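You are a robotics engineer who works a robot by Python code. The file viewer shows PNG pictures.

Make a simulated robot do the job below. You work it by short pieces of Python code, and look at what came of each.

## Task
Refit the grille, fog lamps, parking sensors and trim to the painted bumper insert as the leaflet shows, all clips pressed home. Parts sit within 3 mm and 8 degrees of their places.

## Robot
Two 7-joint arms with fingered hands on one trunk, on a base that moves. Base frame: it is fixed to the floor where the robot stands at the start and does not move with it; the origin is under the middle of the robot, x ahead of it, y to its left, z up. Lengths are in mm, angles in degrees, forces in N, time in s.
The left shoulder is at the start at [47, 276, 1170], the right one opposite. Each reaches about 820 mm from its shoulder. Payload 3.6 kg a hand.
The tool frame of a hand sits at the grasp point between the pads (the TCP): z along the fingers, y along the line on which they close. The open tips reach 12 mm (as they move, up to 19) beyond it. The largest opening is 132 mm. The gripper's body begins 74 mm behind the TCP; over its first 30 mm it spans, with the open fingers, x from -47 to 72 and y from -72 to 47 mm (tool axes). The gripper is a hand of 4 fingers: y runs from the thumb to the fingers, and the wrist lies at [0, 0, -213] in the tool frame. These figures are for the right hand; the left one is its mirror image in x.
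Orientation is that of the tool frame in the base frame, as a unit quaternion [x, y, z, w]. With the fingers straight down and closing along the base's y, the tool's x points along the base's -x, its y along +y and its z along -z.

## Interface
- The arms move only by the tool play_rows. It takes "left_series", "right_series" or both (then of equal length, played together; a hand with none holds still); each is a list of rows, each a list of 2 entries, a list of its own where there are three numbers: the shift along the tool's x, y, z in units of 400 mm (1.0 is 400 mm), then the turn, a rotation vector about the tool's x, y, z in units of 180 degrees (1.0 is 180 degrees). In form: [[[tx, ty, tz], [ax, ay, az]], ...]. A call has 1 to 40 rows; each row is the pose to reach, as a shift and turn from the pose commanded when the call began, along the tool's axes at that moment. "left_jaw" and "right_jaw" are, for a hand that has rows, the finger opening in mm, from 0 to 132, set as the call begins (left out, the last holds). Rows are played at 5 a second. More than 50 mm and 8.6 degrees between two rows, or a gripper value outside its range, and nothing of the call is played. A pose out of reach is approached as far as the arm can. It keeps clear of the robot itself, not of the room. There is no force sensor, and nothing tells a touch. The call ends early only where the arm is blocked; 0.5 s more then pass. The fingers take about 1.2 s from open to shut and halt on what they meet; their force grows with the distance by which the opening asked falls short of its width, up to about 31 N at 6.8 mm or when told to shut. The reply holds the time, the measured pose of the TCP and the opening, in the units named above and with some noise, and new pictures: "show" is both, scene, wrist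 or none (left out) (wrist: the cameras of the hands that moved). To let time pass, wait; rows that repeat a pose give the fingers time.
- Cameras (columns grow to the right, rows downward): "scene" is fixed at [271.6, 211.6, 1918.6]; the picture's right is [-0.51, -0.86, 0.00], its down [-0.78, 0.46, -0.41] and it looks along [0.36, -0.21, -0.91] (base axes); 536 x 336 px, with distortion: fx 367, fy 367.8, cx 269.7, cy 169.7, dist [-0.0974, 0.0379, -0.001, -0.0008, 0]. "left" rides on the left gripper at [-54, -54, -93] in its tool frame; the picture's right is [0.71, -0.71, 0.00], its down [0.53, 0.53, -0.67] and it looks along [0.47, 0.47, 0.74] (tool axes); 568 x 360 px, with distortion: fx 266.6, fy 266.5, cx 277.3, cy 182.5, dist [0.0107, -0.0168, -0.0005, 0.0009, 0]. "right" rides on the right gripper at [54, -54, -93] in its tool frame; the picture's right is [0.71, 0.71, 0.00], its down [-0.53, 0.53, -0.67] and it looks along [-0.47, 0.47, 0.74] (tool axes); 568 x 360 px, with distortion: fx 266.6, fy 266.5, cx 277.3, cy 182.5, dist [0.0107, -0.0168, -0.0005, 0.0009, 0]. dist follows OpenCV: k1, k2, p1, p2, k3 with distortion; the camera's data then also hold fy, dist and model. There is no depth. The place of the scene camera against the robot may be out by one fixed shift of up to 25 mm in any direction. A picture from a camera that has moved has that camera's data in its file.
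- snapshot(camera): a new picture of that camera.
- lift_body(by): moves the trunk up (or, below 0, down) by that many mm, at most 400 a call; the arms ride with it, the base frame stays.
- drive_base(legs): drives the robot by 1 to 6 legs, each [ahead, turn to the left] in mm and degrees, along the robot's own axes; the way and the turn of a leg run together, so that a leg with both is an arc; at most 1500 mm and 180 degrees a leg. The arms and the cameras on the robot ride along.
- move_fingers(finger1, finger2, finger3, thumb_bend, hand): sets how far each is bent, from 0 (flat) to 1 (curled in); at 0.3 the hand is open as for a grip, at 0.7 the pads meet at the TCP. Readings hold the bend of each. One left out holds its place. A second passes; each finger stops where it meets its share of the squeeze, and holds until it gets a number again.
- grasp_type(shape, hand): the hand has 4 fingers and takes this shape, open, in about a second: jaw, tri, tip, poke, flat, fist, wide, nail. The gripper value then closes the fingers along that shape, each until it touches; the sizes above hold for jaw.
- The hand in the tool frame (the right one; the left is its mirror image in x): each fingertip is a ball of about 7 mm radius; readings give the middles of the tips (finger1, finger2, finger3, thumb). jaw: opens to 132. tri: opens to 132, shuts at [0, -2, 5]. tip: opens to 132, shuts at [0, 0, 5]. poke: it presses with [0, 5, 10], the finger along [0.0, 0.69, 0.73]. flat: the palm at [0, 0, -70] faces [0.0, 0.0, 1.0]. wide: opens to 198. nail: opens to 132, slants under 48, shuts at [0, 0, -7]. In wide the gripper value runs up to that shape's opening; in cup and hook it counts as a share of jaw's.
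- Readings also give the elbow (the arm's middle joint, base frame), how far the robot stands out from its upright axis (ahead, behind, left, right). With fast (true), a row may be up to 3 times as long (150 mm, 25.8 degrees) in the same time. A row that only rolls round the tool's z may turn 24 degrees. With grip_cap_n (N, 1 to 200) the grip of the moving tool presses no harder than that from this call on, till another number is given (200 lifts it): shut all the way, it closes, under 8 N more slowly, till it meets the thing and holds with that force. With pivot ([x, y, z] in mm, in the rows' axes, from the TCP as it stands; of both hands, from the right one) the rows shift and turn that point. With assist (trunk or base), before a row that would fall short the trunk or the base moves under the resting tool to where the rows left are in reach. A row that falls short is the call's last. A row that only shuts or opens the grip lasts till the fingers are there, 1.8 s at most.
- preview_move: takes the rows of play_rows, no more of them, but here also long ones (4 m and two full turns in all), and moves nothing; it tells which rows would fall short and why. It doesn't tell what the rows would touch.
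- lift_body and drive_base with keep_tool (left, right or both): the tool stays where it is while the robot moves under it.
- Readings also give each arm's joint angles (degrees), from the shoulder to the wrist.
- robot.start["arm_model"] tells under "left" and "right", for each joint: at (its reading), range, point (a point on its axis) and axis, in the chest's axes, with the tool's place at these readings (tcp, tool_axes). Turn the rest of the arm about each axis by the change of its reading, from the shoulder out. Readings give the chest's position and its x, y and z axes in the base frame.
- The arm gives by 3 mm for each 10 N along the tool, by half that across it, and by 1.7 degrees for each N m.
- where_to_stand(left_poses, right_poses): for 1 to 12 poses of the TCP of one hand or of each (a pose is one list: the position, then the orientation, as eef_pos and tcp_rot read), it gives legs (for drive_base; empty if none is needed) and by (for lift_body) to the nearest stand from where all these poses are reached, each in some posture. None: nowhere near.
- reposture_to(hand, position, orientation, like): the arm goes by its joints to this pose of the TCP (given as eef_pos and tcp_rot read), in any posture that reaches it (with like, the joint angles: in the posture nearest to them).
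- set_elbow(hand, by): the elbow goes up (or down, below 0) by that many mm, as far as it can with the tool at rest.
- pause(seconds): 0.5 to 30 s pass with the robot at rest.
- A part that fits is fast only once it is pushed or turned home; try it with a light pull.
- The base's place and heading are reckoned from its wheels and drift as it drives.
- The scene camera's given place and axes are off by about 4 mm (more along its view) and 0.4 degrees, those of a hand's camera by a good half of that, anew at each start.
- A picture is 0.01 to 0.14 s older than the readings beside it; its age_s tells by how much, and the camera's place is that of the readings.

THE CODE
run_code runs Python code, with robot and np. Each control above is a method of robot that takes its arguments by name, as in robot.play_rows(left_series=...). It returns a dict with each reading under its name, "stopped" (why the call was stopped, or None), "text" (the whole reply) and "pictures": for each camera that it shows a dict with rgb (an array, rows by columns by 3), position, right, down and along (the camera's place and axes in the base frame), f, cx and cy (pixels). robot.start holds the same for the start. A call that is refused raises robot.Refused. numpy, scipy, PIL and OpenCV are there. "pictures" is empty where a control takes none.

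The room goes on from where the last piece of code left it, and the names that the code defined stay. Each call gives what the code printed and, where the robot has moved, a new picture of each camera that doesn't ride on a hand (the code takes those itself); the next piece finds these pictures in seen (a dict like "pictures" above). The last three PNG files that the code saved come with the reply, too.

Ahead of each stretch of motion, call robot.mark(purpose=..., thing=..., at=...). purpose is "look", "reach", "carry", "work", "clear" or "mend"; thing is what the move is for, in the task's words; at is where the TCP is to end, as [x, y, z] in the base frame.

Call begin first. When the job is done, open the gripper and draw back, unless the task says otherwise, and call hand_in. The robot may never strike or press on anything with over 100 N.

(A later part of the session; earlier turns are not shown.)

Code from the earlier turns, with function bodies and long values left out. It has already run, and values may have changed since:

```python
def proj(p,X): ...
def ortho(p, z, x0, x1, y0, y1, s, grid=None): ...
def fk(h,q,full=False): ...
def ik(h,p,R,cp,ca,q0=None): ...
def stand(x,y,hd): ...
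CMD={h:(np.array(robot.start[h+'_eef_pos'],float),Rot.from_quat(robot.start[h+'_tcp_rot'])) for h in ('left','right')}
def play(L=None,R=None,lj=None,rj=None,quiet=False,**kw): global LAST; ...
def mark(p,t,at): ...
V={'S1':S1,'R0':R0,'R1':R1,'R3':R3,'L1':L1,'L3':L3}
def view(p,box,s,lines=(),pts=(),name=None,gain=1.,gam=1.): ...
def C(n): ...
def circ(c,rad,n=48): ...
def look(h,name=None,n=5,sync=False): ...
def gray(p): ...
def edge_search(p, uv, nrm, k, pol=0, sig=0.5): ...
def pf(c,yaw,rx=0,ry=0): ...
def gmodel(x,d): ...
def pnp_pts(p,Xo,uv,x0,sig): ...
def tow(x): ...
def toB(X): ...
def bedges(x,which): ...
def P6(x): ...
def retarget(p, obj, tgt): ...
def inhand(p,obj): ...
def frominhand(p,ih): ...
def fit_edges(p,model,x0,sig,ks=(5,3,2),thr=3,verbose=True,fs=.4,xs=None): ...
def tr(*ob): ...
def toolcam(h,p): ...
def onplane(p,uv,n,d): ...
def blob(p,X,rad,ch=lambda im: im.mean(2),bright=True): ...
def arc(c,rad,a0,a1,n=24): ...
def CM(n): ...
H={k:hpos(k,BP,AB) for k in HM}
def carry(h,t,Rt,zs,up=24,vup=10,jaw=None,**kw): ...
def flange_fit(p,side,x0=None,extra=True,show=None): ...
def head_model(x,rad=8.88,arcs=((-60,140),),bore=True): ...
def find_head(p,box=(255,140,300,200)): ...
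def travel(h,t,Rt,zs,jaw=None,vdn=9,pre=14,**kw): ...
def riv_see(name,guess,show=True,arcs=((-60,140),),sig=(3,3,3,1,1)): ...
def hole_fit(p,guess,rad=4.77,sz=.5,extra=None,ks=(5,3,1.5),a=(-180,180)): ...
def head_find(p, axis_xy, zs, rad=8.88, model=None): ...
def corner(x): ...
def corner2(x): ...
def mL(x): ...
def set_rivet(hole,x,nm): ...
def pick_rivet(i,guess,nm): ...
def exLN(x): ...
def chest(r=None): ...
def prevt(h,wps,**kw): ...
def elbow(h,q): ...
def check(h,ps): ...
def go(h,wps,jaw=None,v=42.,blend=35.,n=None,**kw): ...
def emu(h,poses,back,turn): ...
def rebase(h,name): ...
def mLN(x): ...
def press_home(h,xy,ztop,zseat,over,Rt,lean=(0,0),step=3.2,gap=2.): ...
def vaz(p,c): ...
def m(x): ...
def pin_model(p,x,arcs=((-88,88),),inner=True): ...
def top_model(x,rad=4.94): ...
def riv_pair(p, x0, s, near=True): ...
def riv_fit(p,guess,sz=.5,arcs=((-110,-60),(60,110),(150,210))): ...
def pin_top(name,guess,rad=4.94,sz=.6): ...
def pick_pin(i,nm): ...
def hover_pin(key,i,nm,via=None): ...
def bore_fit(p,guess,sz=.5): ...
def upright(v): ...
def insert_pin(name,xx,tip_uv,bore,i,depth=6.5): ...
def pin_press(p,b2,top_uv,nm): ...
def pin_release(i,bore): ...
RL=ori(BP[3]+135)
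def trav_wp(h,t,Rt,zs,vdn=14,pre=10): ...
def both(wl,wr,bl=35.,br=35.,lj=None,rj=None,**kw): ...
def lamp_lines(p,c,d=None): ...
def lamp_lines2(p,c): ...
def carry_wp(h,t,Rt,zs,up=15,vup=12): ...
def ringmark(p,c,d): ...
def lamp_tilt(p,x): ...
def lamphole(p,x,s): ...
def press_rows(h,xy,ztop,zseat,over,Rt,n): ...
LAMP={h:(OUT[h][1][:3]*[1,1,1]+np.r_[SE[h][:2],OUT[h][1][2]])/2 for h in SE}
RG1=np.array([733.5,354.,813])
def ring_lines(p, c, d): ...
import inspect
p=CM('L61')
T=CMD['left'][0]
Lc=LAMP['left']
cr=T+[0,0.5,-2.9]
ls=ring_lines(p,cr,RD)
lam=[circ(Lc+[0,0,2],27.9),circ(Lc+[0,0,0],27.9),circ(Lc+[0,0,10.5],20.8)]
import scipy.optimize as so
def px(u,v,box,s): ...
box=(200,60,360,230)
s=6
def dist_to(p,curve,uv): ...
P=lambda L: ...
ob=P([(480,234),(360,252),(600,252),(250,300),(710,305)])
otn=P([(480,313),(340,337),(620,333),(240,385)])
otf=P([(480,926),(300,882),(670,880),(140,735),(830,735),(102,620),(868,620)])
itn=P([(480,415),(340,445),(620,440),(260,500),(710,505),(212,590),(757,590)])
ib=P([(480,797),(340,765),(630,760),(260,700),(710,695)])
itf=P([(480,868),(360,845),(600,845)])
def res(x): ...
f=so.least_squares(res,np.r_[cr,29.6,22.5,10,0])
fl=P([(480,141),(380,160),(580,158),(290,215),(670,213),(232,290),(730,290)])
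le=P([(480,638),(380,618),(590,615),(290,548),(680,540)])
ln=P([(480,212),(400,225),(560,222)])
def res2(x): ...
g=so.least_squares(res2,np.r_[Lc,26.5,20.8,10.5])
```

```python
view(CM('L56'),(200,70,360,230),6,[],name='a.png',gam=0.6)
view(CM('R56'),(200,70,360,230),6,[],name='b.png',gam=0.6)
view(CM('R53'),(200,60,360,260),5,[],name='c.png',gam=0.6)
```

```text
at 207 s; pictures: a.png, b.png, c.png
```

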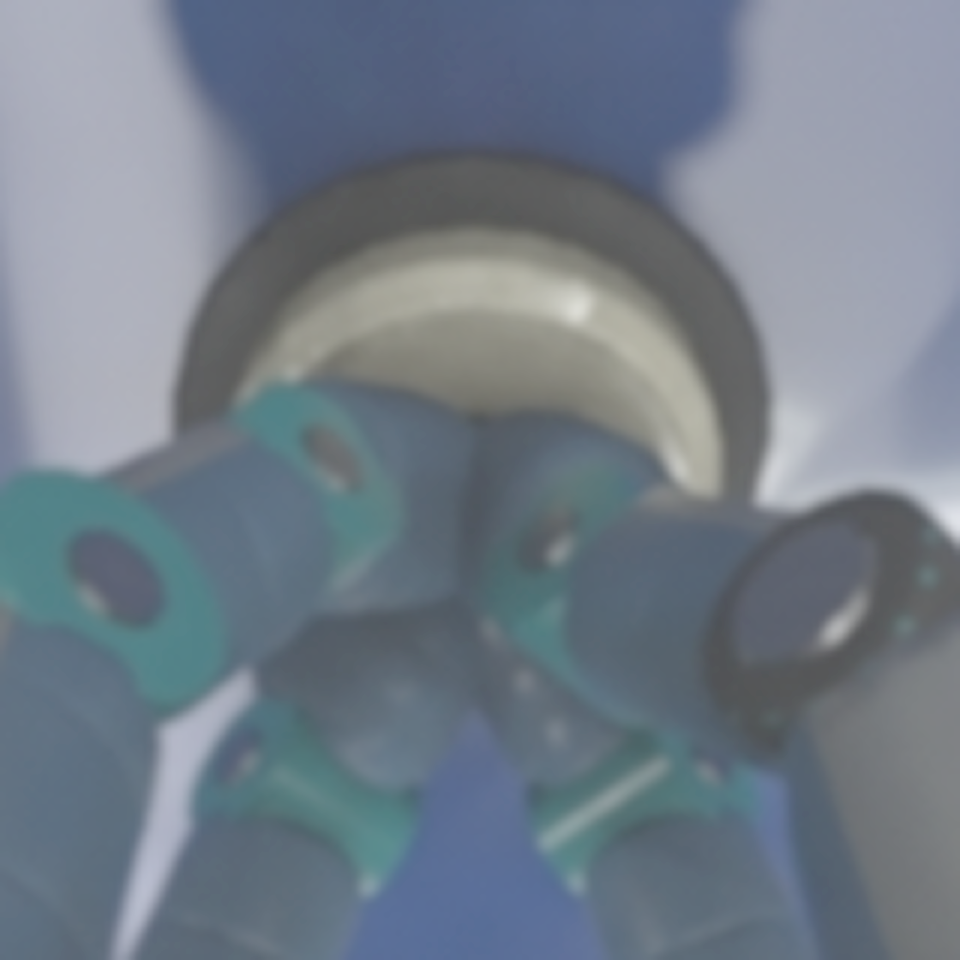

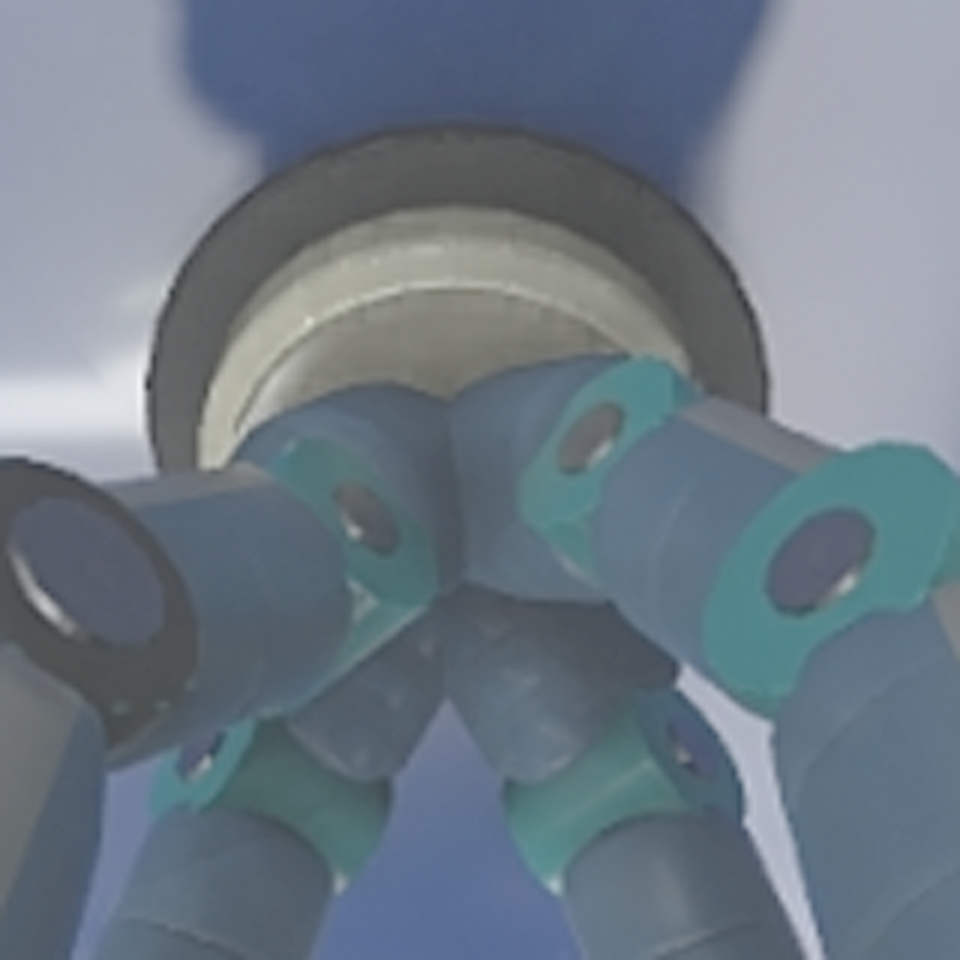

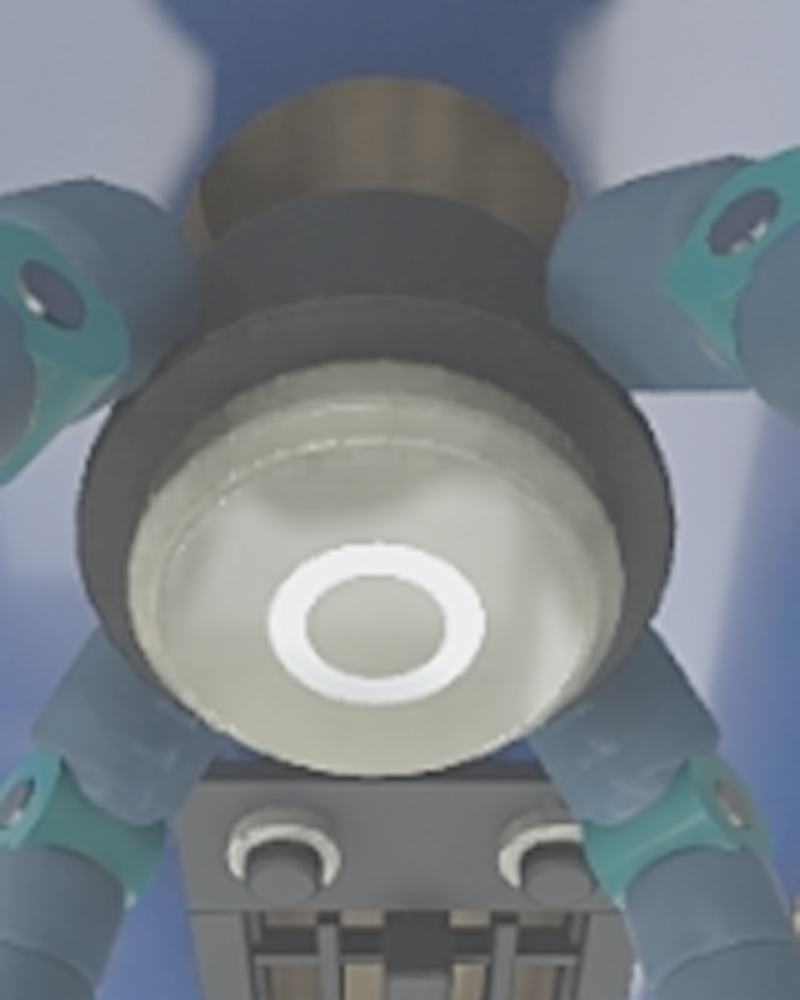

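```python
mk=P([(376,465),(580,465),(478,548)]); mi=P([(415,467),(540,467)])
def res3(x):
    c=np.array([x[0],x[1],x[2]])
    return np.r_[dist_to(p,circ(c,26.5,200),fl[:5]),dist_to(p,circ(c+[0,0,x[3]],20.8,200),le),dist_to(p,circ(c+[0,0,2],20.8,200),ln),
       dist_to(p,circ(c+[0,0,10.5],x[4],200),mk[:2]),(x[2]-858.5)/0.5,(x[3]-7.5)/1]
g=so.least_squares(res3,np.r_[Lc,7.5,9])
print(g.x[:3]-Lc,g.x[3:],np.round(g.fun,1))
print(g.x[:2]-f.x[:2])
```

```text
[ 0.6 -0.3  0. ] [8.1 9.3] [-0.  -0.3 -0.2 -0.8 -0.9  0.  -0.   0.3 -0.1  0.6  0.6  0.7  1.   0.4 -0.4  0.   0.6]
[-0.2 -1.4]
at 207 s; pictures: none, as the robot has not moved
```

```python
xy=T[:2]+[-0.15,-1.1]
t=np.r_[xy,873.0]
mark('carry','chrome ring',t)
r=go('left',[(np.r_[xy,883.],RL,10),(t,RL,4)],blend=3)
look('left','L62')
p=CM('L62');T=CMD['left'][0]
view(p,(200,70,360,230),6,[],name='a.png',gam=0.7)
view(CM('L61'),(200,70,360,230),6,[],name='b.png',gam=0.7)
```

```text
left t 209.1 at [588.3 179.8 874. ] err [-0.3  0.2  1. ] rot [0.2 0.1 0.1] w 56.9 q [  73.   62.  -83.  124. -100.   76.  120.]
look left L62 cmd [588.6 179.6 873. ] cam-cmd [-0.1 -0.5  1.6] [0.12, 0.14, 0.13] eef-cmd [-0.3  0.2  1. ] [0.15, 0.05, 0.11]
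at 209 s; pictures: scene, a.png, b.png
```

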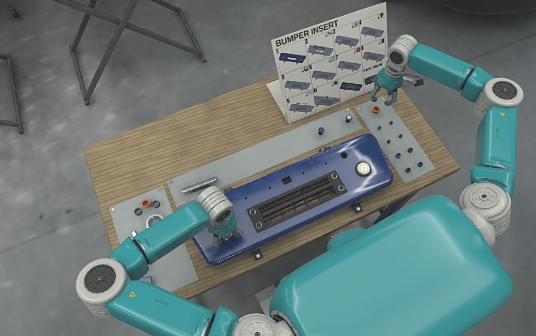

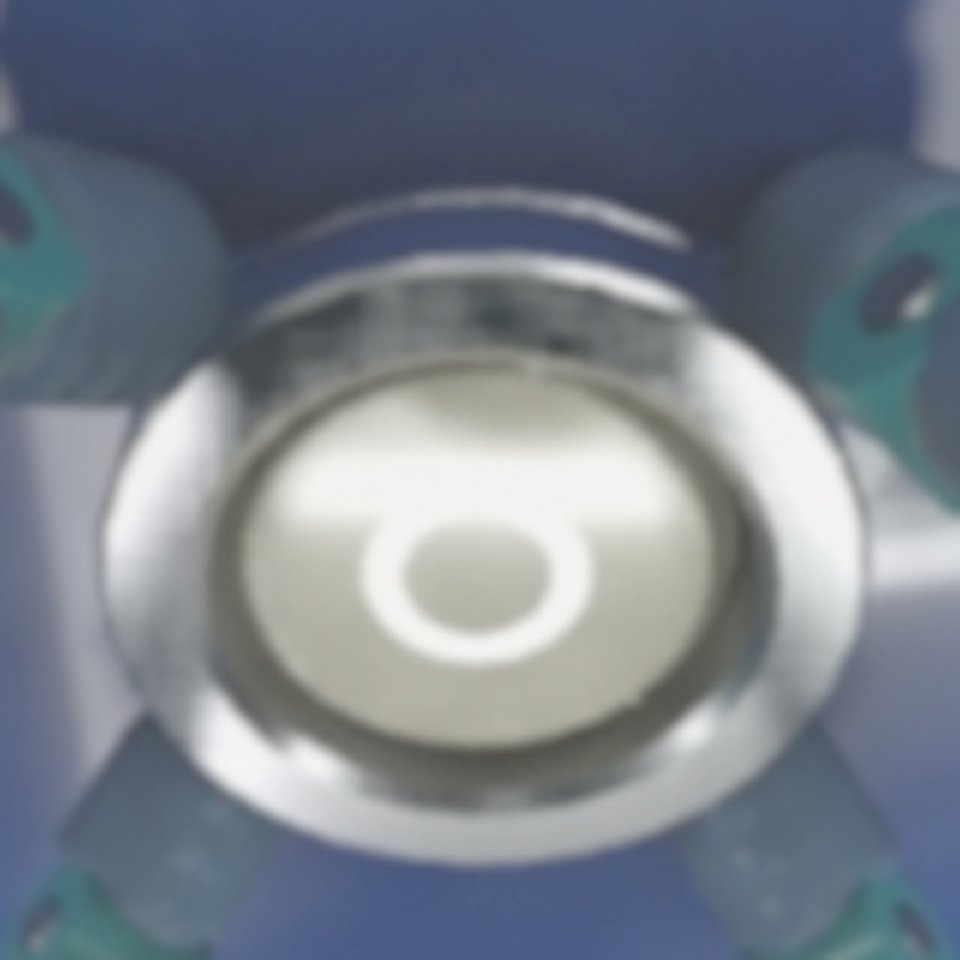

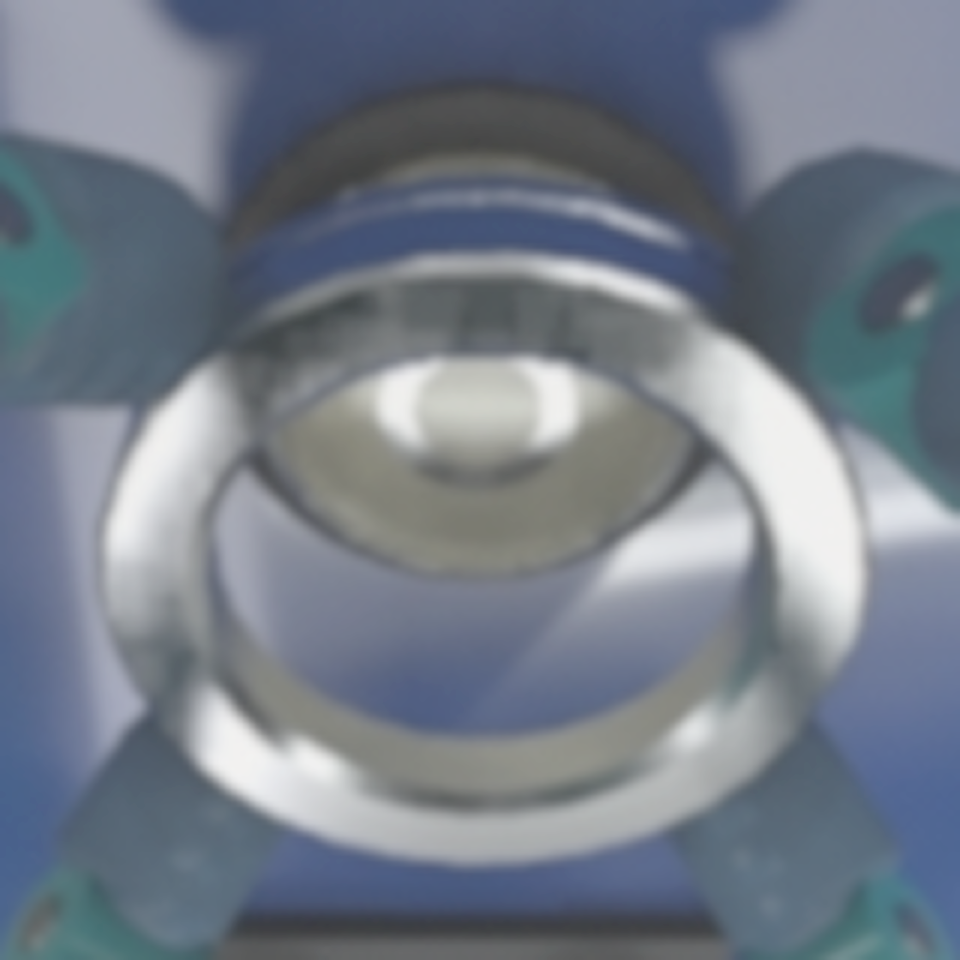

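```python
xy=T[:2]+[-0.2,0.0]
t=np.r_[xy,871.0]
r=go('left',[(t,RL,4)])
mark('work','chrome ring',np.r_[xy+[0.6,0.6],876.])
r=play(L=[(t,RL),(t+[0,0,1],RL),(t+[0.3,0.3,9],RL),(t+[0.6,0.6,17],RL)],lj=68)
look('left','L63')
p=CM('L63');T=CMD['left'][0]
view(p,(200,60,360,220),6,[],name='a.png',gam=0.7)
```

```text
left t 209.5 at [587.4 179.8 871.5] err [-1.   0.2  0.5] rot [0.2 0.1 0.1] w 56.9 q [  73.   62.  -83.  124. -101.   76.  120.]
left t 211.4 at [588.2 180.3 888.6] err [-0.8  0.1  0.6] rot [0.2 0.1 0.1] w 67.8 q [ 74.  63. -81. 125. -98.  77. 120.]
look left L63 cmd [589.  180.2 888. ] cam-cmd [0.5 0.4 1.7] [0.15, 0.13, 0.31] eef-cmd [-0.8  0.1  0.6] [0.15, 0.05, 0.11]
at 211 s; pictures: scene, a.png
```

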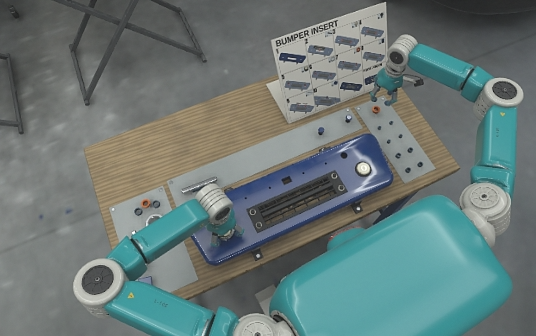

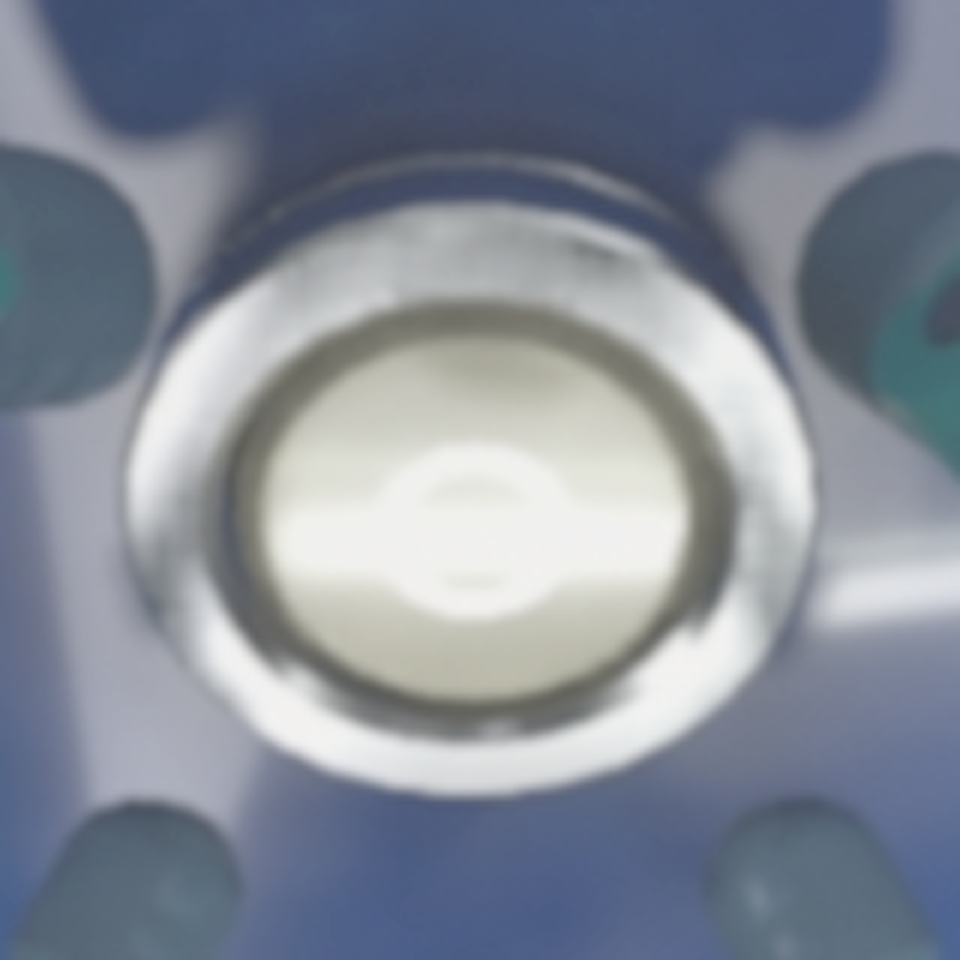

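```python
box=(200,60,360,220)
ob=P([(480,150),(340,178),(620,178)])
otn=P([(480,200),(340,225),(620,225)])
otf=P([(470,799),(300,757),(650,750),(160,640),(785,635),(124,500),(820,500)])
itn=P([(475,298),(350,325),(600,328)])
itf=P([(475,745),(360,720),(590,720)])
def res(x):
    c=np.array([x[0],x[1],x[2]]);ro,ri,h,dz=x[3:7]
    return np.r_[dist_to(p,circ(c-[0,0,h],ro,200),ob),dist_to(p,circ(c,ro,200),otn),dist_to(p,circ(c,ro,200),otf),
      dist_to(p,circ(c-[0,0,dz],ri,200),itn),dist_to(p,circ(c-[0,0,dz],ri,200),itf),(ro-29.6)/0.2,(x[1]-180.4)/0.3]
f=so.least_squares(res,np.r_[Lc+[0,0,11],29.6,22.5,10,0])
print(f.x,np.round(f.fun,1))
T0=CMD['left'][0].copy()
c=np.r_[T0[:2],0]
rows=[(T0,RL)]*2+[(c+[0,0,z],RL) for z in (885,882,879,876.5,875,875,880,888)]
r=play(L=rows,lj=38,grip_cap_n=20)
print(r['stopped'],r['left_fingertips'])
look('left','L64')
p=CM('L64')
view(p,(200,60,360,220),6,[],name='a.png',gam=0.7)
```

```text
[588.9 180.6 869.9  29.8  22.6   9.9  -0.7] [ 0.2 -0.5  0.3  0.8  0.2  1.   1.2  0.4 -0.3  0.6  0.2 -0.5 -0.7  0.3 -0.1 -0.2  0.4 -0.4  0.   0.9  0.5]
left t 214.5 at [588.4 180.2 889.3] err [-0.6  0.   1.3] rot [0.1 0.2 0.1] w 36.9 q [ 74.  63. -81. 125. -98.  77. 120.]
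None [[-24.2, -0.1, 5.5], [-0.2, 24.1, 5.2], [23.5, 0.5, 4.8], [-0.1, -25.2, 5.1]]
look left L64 cmd [589.  180.2 888. ] cam-cmd [ 0.9 -0.2  3.3] [0.16, -0.05, 0.21] eef-cmd [-0.6  0.   1.3] [0.1, 0.21, 0.11]
at 214 s; pictures: scene, a.png
```

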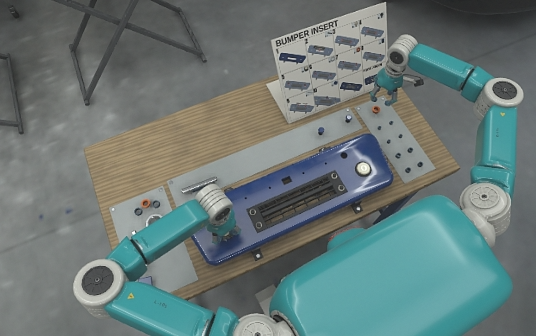

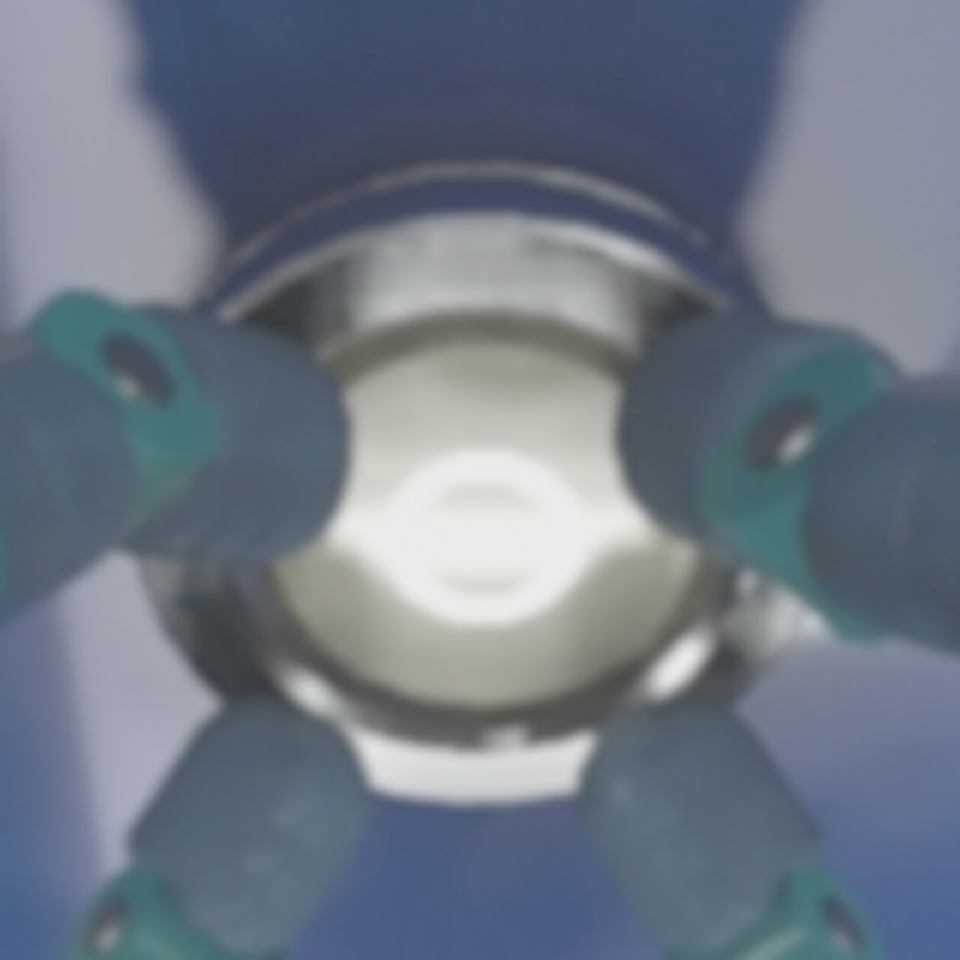

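```python
from PIL import Image
def strip(names,box,s,gam=0.7,name='a.png'):
    ims=[]
    for n in names:
        a=V[n]['rgb'] if 'rgb' in V[n] else CM(n)['rgb']
        im=Image.fromarray((255*(np.asarray(a)/255.)**gam).astype('uint8')).crop(box).resize(((box[2]-box[0])*s,(box[3]-box[1])*s),Image.BICUBIC)
        ims.append(np.asarray(im))
    Image.fromarray(np.hstack(ims)).save(name)
strip(['R54','R55','R56'],(240,75,310,220),6)
strip(['L54','L55','L56'],(245,75,315,220),6,name='b.png')
strip(['L62','L63','L64'],(245,70,315,220),6,name='c.png')
for n in ['R54','R55','R56','L54','L55','L56']: print(n,CM(n)['position'])
```

```text
R54 [ 533.2 -362.8  967.8]
R55 [ 533.2 -362.8  967.8]
R56 [ 533.3 -361.9  968.5]
L54 [595.4 261.3 969.1]
L55 [595.4 261.3 969.1]
L56 [596.  260.1 969.8]
at 214 s; pictures: a.png, b.png, c.png
```

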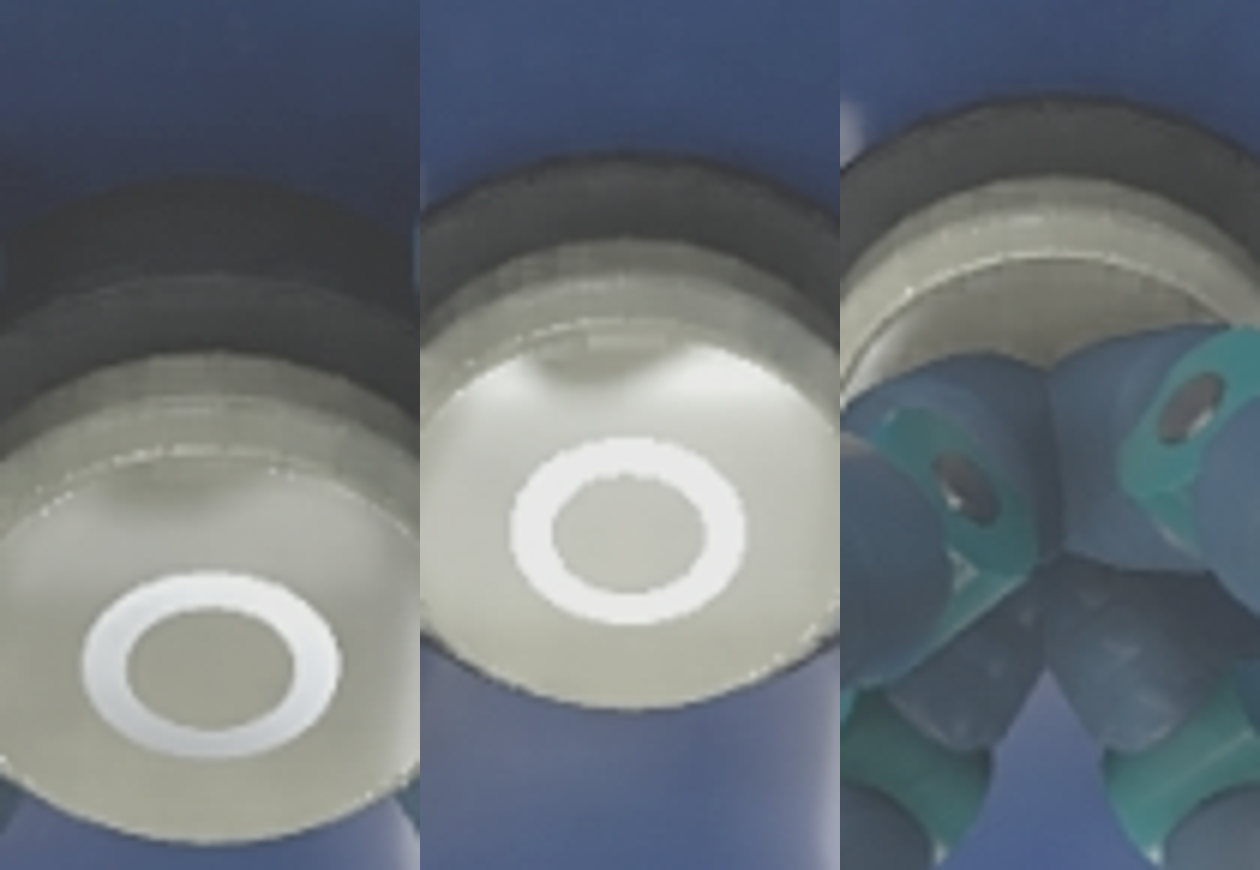

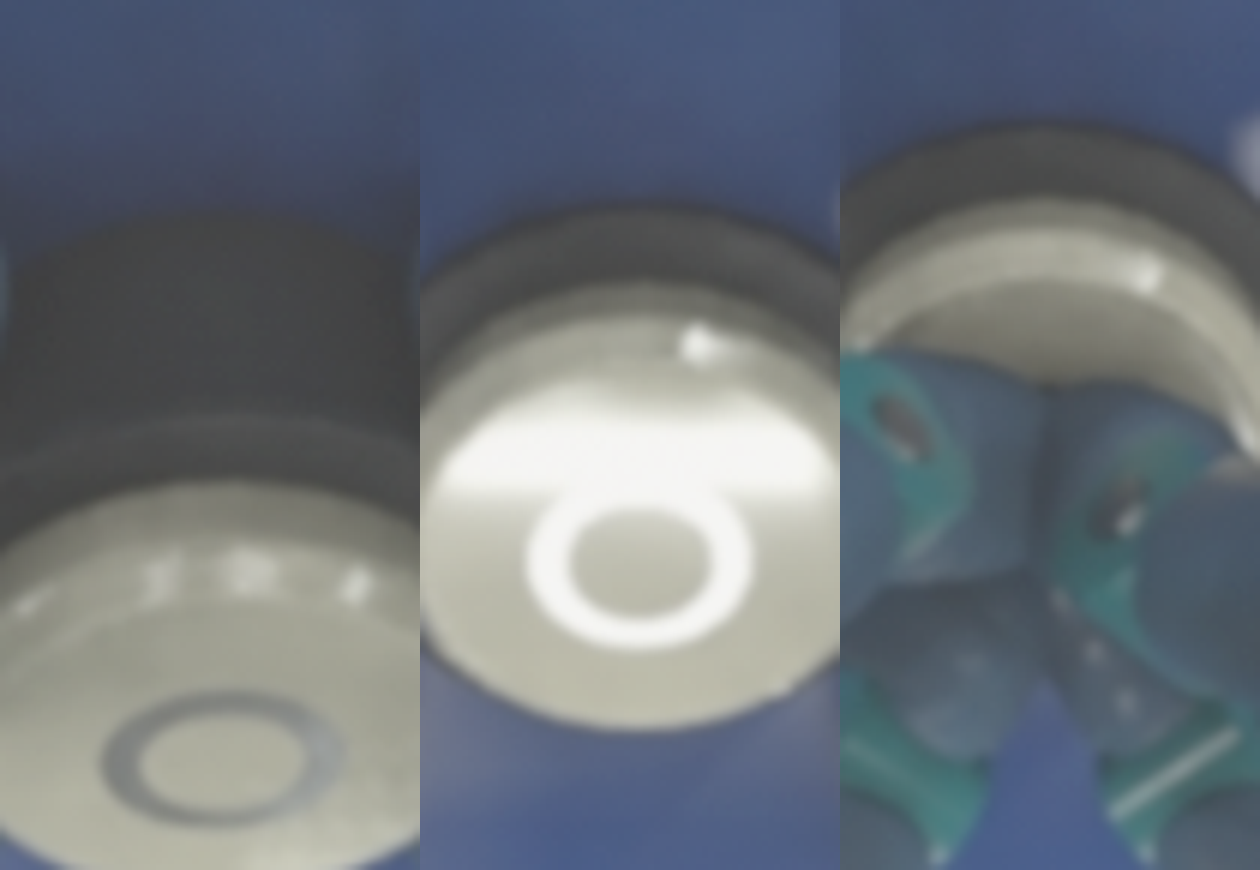

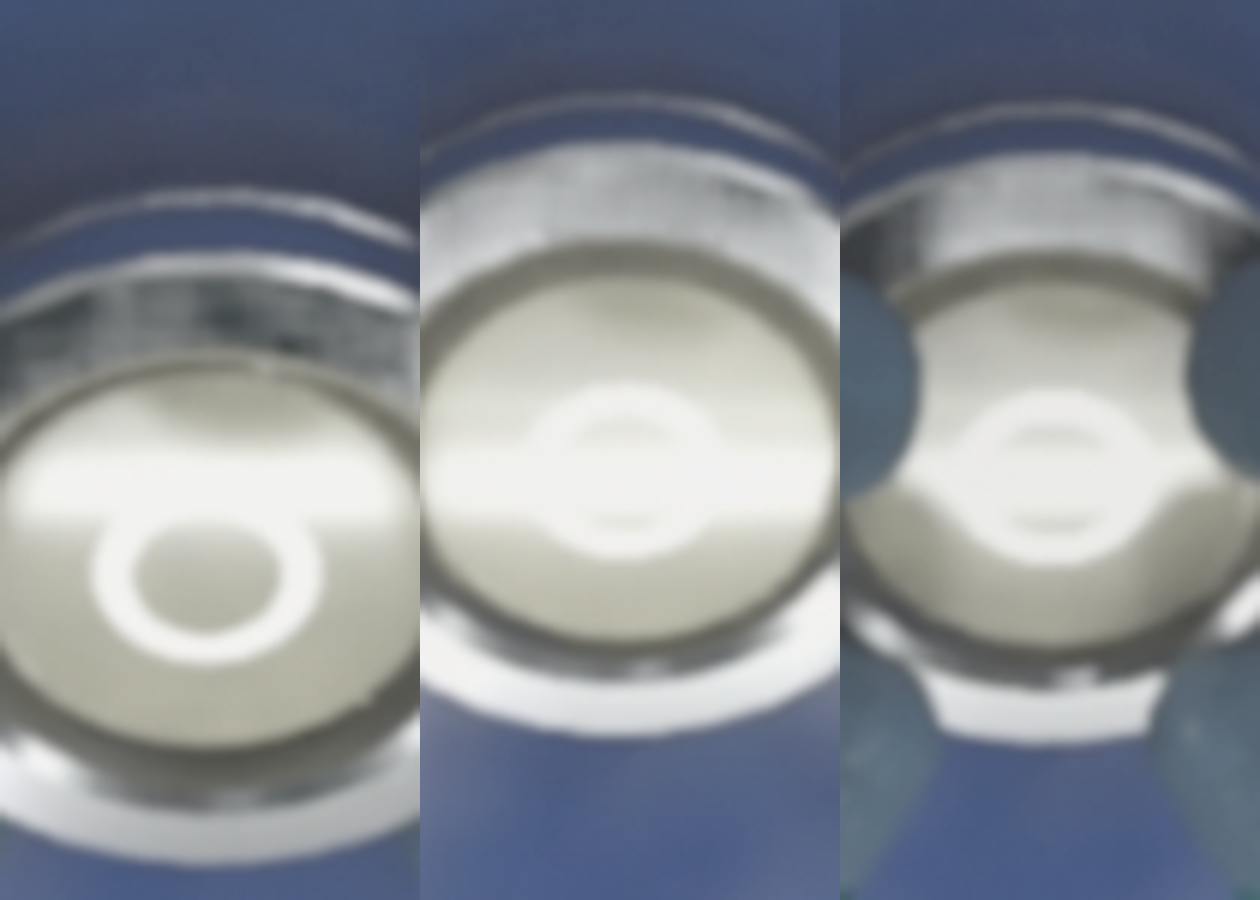

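```python
T0=CMD['left'][0].copy()
xy=T0[:2]+[-0.5,-0.4]
t=np.r_[xy,872.5]
mark('work','chrome ring',t+[0,0,3])
r=play(L=[(T0,RL),(np.r_[xy,885],RL),(np.r_[xy,877],RL),(t,RL)],lj=68)
r=play(L=[(t,RL)]*2,lj=55,grip_cap_n=4)
look('left','L65')
r=play(L=[(t+[0,0,1.6],RL),(t+[0,0,3.2],RL)])
look('left','L66')
strip(['L65','L66'],(225,70,335,240),5)
```

```text
left t 216.1 at [586.9 180.  873.4] err [-1.6  0.2  0.9] rot [0.2 0.1 0.1] w 67.7 q [  72.   62.  -82.  124. -100.   76.  120.]
left t 217.4 at [587.2 180.2 873.3] err [-1.3  0.4  0.8] rot [0.2 0.1 0.1] w 55.9 q [  72.   62.  -82.  124. -100.   76.  120.]
look left L65 cmd [588.5 179.8 872.5] cam-cmd [1.  0.2 3.4] [-0.02, 0.03, 0.22] eef-cmd [-1.3  0.4  0.8] [0.15, 0.05, 0.11]
left t 218.1 at [587.9 180.4 874.1] err [-0.6  0.6 -1.6] rot [0.3 0.3 0.1] w 55.8 q [  73.   62.  -82.  124. -100.   76.  120.]
look left L66 cmd [588.5 179.8 875.7] cam-cmd [-0.1  0.6 -0. ] [0.28, 0.19, 0.21] eef-cmd [-0.6  0.6 -1.6] [0.25, 0.26, 0.11]
at 218 s; pictures: scene, a.png
```

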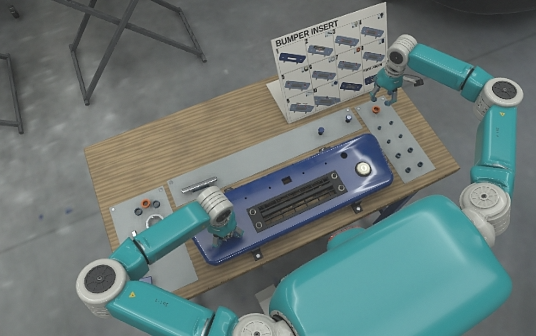

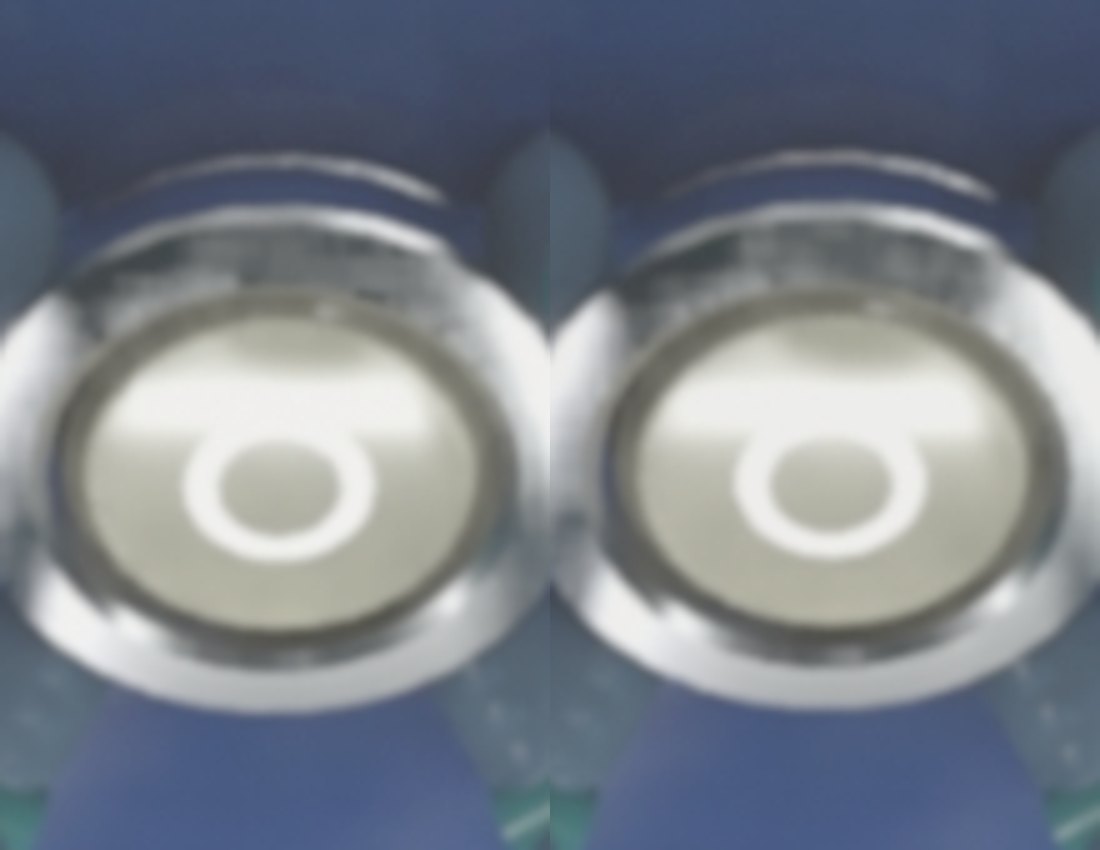

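```python
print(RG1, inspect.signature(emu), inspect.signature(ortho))
def tipsat(c,Rt,jaw,z):
    rr=(jaw+14)/2
    return [circ(np.r_[(np.array(c)+Rt.apply(v)*rr)[:2],z],8.) for v in ([1,0,0],[-1,0,0],[0,1,0],[0,-1,0])]
for n,nm in (('L57','a.png'),('L50','b.png')):
    p=CM(n)
    ls=[circ(np.r_[RG1[:2],811],29.6)]+tipsat(RG1,RL,78,806)
    view(p,(0,0,568,360),2,[proj(p,l) for l in ls],name=nm)
```

```text
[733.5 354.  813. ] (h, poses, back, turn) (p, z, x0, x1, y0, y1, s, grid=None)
at 218 s; pictures: a.png, b.png
```

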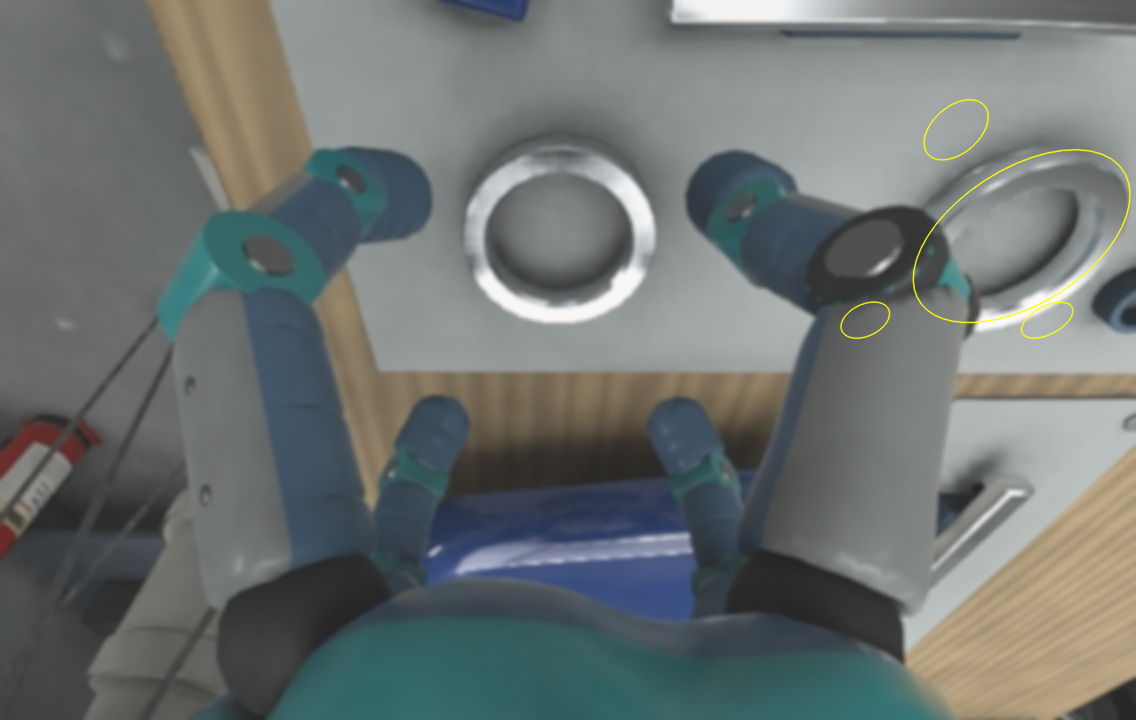

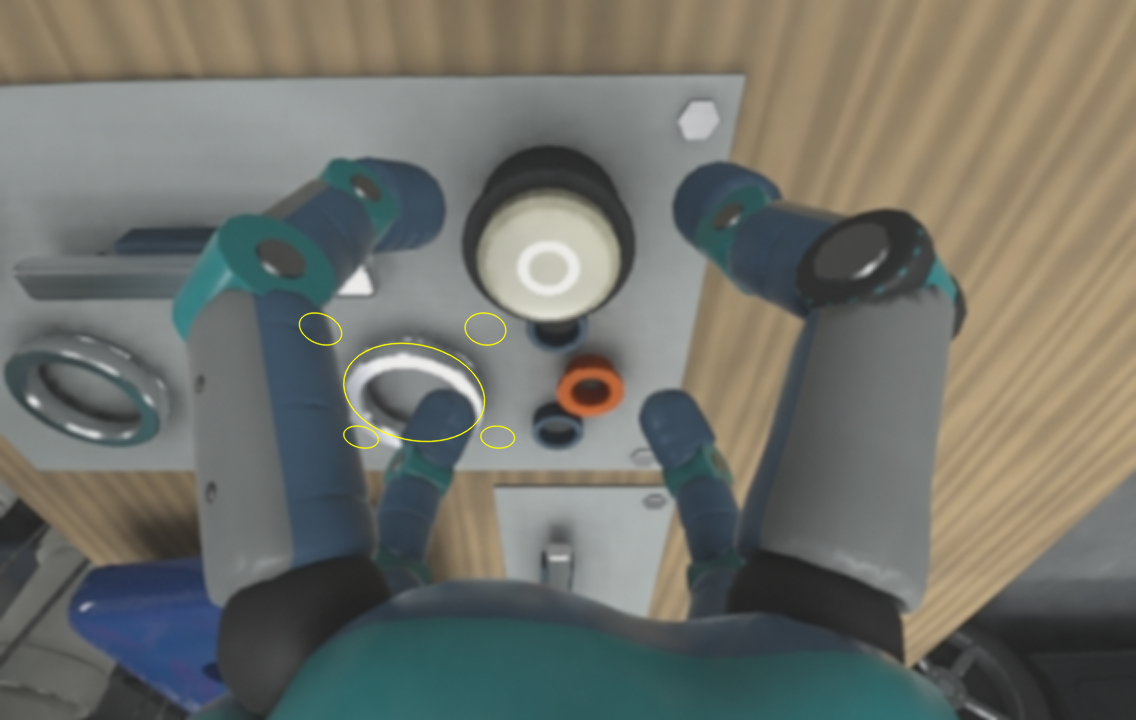

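```python
t=np.array([734,351.5,845.])
mark('reach','chrome ring',[734,351.5,813])
T0=CMD['left'][0].copy()
w=[(T0+[0,0,1],RL,1.),(T0+[0,0,16],RL,14),(np.r_[T0[:2],905],RL),(np.r_[t[:2],900],RL),(t,RL,25)]
r=go('left',w,jaw=75,blend=[0,3,20,35])
look('left','L67')
p=CM('L67')
view(p,(150,20,420,260),4,[proj(p,l) for l in [circ(np.r_[t[:2],811],29.6),circ(np.r_[t[:2],811.7],22.5)]],name='a.png')
```

```text
left t 221.5 at [732.9 351.3 846. ] err [-1.1 -0.2  1. ] rot [0.1 0.2 0.1] w 74.8 q [ 66.  67. -79.  83. -90.  70.  72.]
look left L67 cmd [734.  351.5 845. ] cam-cmd [ 0.2 -0.2  1.6] [0.14, 0.19, 0.17] eef-cmd [-1.1 -0.2  1. ] [0.1, 0.21, 0.11]
at 222 s; pictures: scene, a.png
```

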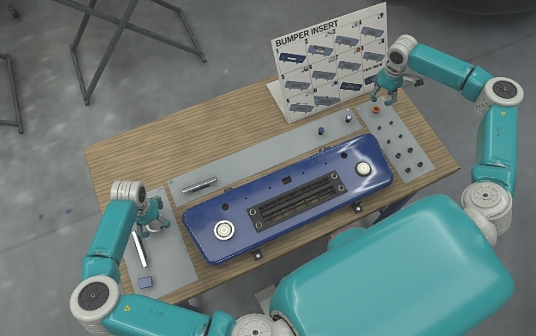

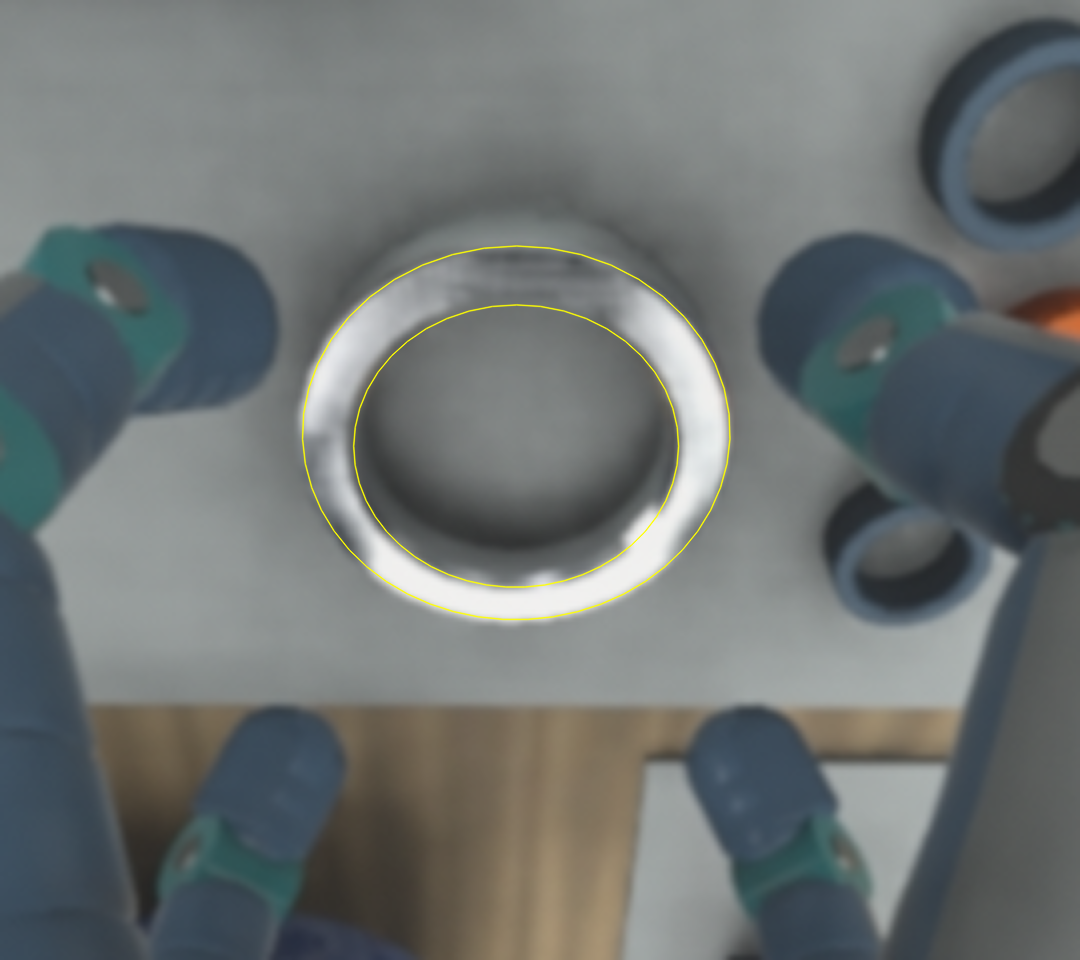

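```python
t=np.array([733.1,350.7,812.4])
r=go('left',[(t+[0,0,8],RL,14),(t,RL,5)],jaw=70,blend=3)
r=play(L=[(t,RL)]*2,lj=54,grip_cap_n=9)
print(r['left_fingertips'])
look('left','L68')
strip(['L60','L68'],(205,70,355,240),4)
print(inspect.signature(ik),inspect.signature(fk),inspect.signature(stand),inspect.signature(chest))
import dis
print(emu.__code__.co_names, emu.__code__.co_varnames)
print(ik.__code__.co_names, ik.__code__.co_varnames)
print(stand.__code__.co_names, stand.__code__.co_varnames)
print(H)
```

```text
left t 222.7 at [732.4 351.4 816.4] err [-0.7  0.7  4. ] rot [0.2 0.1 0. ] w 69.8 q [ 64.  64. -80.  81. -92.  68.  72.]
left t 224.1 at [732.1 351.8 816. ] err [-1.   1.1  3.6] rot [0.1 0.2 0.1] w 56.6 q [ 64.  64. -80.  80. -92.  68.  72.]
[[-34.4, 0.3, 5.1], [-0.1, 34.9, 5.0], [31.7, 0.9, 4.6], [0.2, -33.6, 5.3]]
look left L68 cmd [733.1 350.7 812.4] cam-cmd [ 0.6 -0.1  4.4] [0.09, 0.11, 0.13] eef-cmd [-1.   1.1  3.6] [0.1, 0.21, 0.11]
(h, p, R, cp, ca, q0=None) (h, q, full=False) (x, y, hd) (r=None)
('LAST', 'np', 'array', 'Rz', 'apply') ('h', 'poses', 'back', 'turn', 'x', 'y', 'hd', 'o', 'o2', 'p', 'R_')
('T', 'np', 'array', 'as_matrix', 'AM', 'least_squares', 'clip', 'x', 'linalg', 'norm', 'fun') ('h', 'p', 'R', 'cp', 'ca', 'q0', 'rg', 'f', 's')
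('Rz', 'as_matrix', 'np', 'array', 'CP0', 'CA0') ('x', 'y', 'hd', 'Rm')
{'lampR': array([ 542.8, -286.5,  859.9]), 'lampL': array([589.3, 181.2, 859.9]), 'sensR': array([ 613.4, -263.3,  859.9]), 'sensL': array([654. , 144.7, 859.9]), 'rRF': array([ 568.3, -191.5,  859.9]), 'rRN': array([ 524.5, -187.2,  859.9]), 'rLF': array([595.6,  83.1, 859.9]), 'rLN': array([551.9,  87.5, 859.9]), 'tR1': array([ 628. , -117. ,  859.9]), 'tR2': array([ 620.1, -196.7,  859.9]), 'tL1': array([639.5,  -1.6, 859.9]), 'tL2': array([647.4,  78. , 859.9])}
at 224 s; pictures: scene, a.png
```

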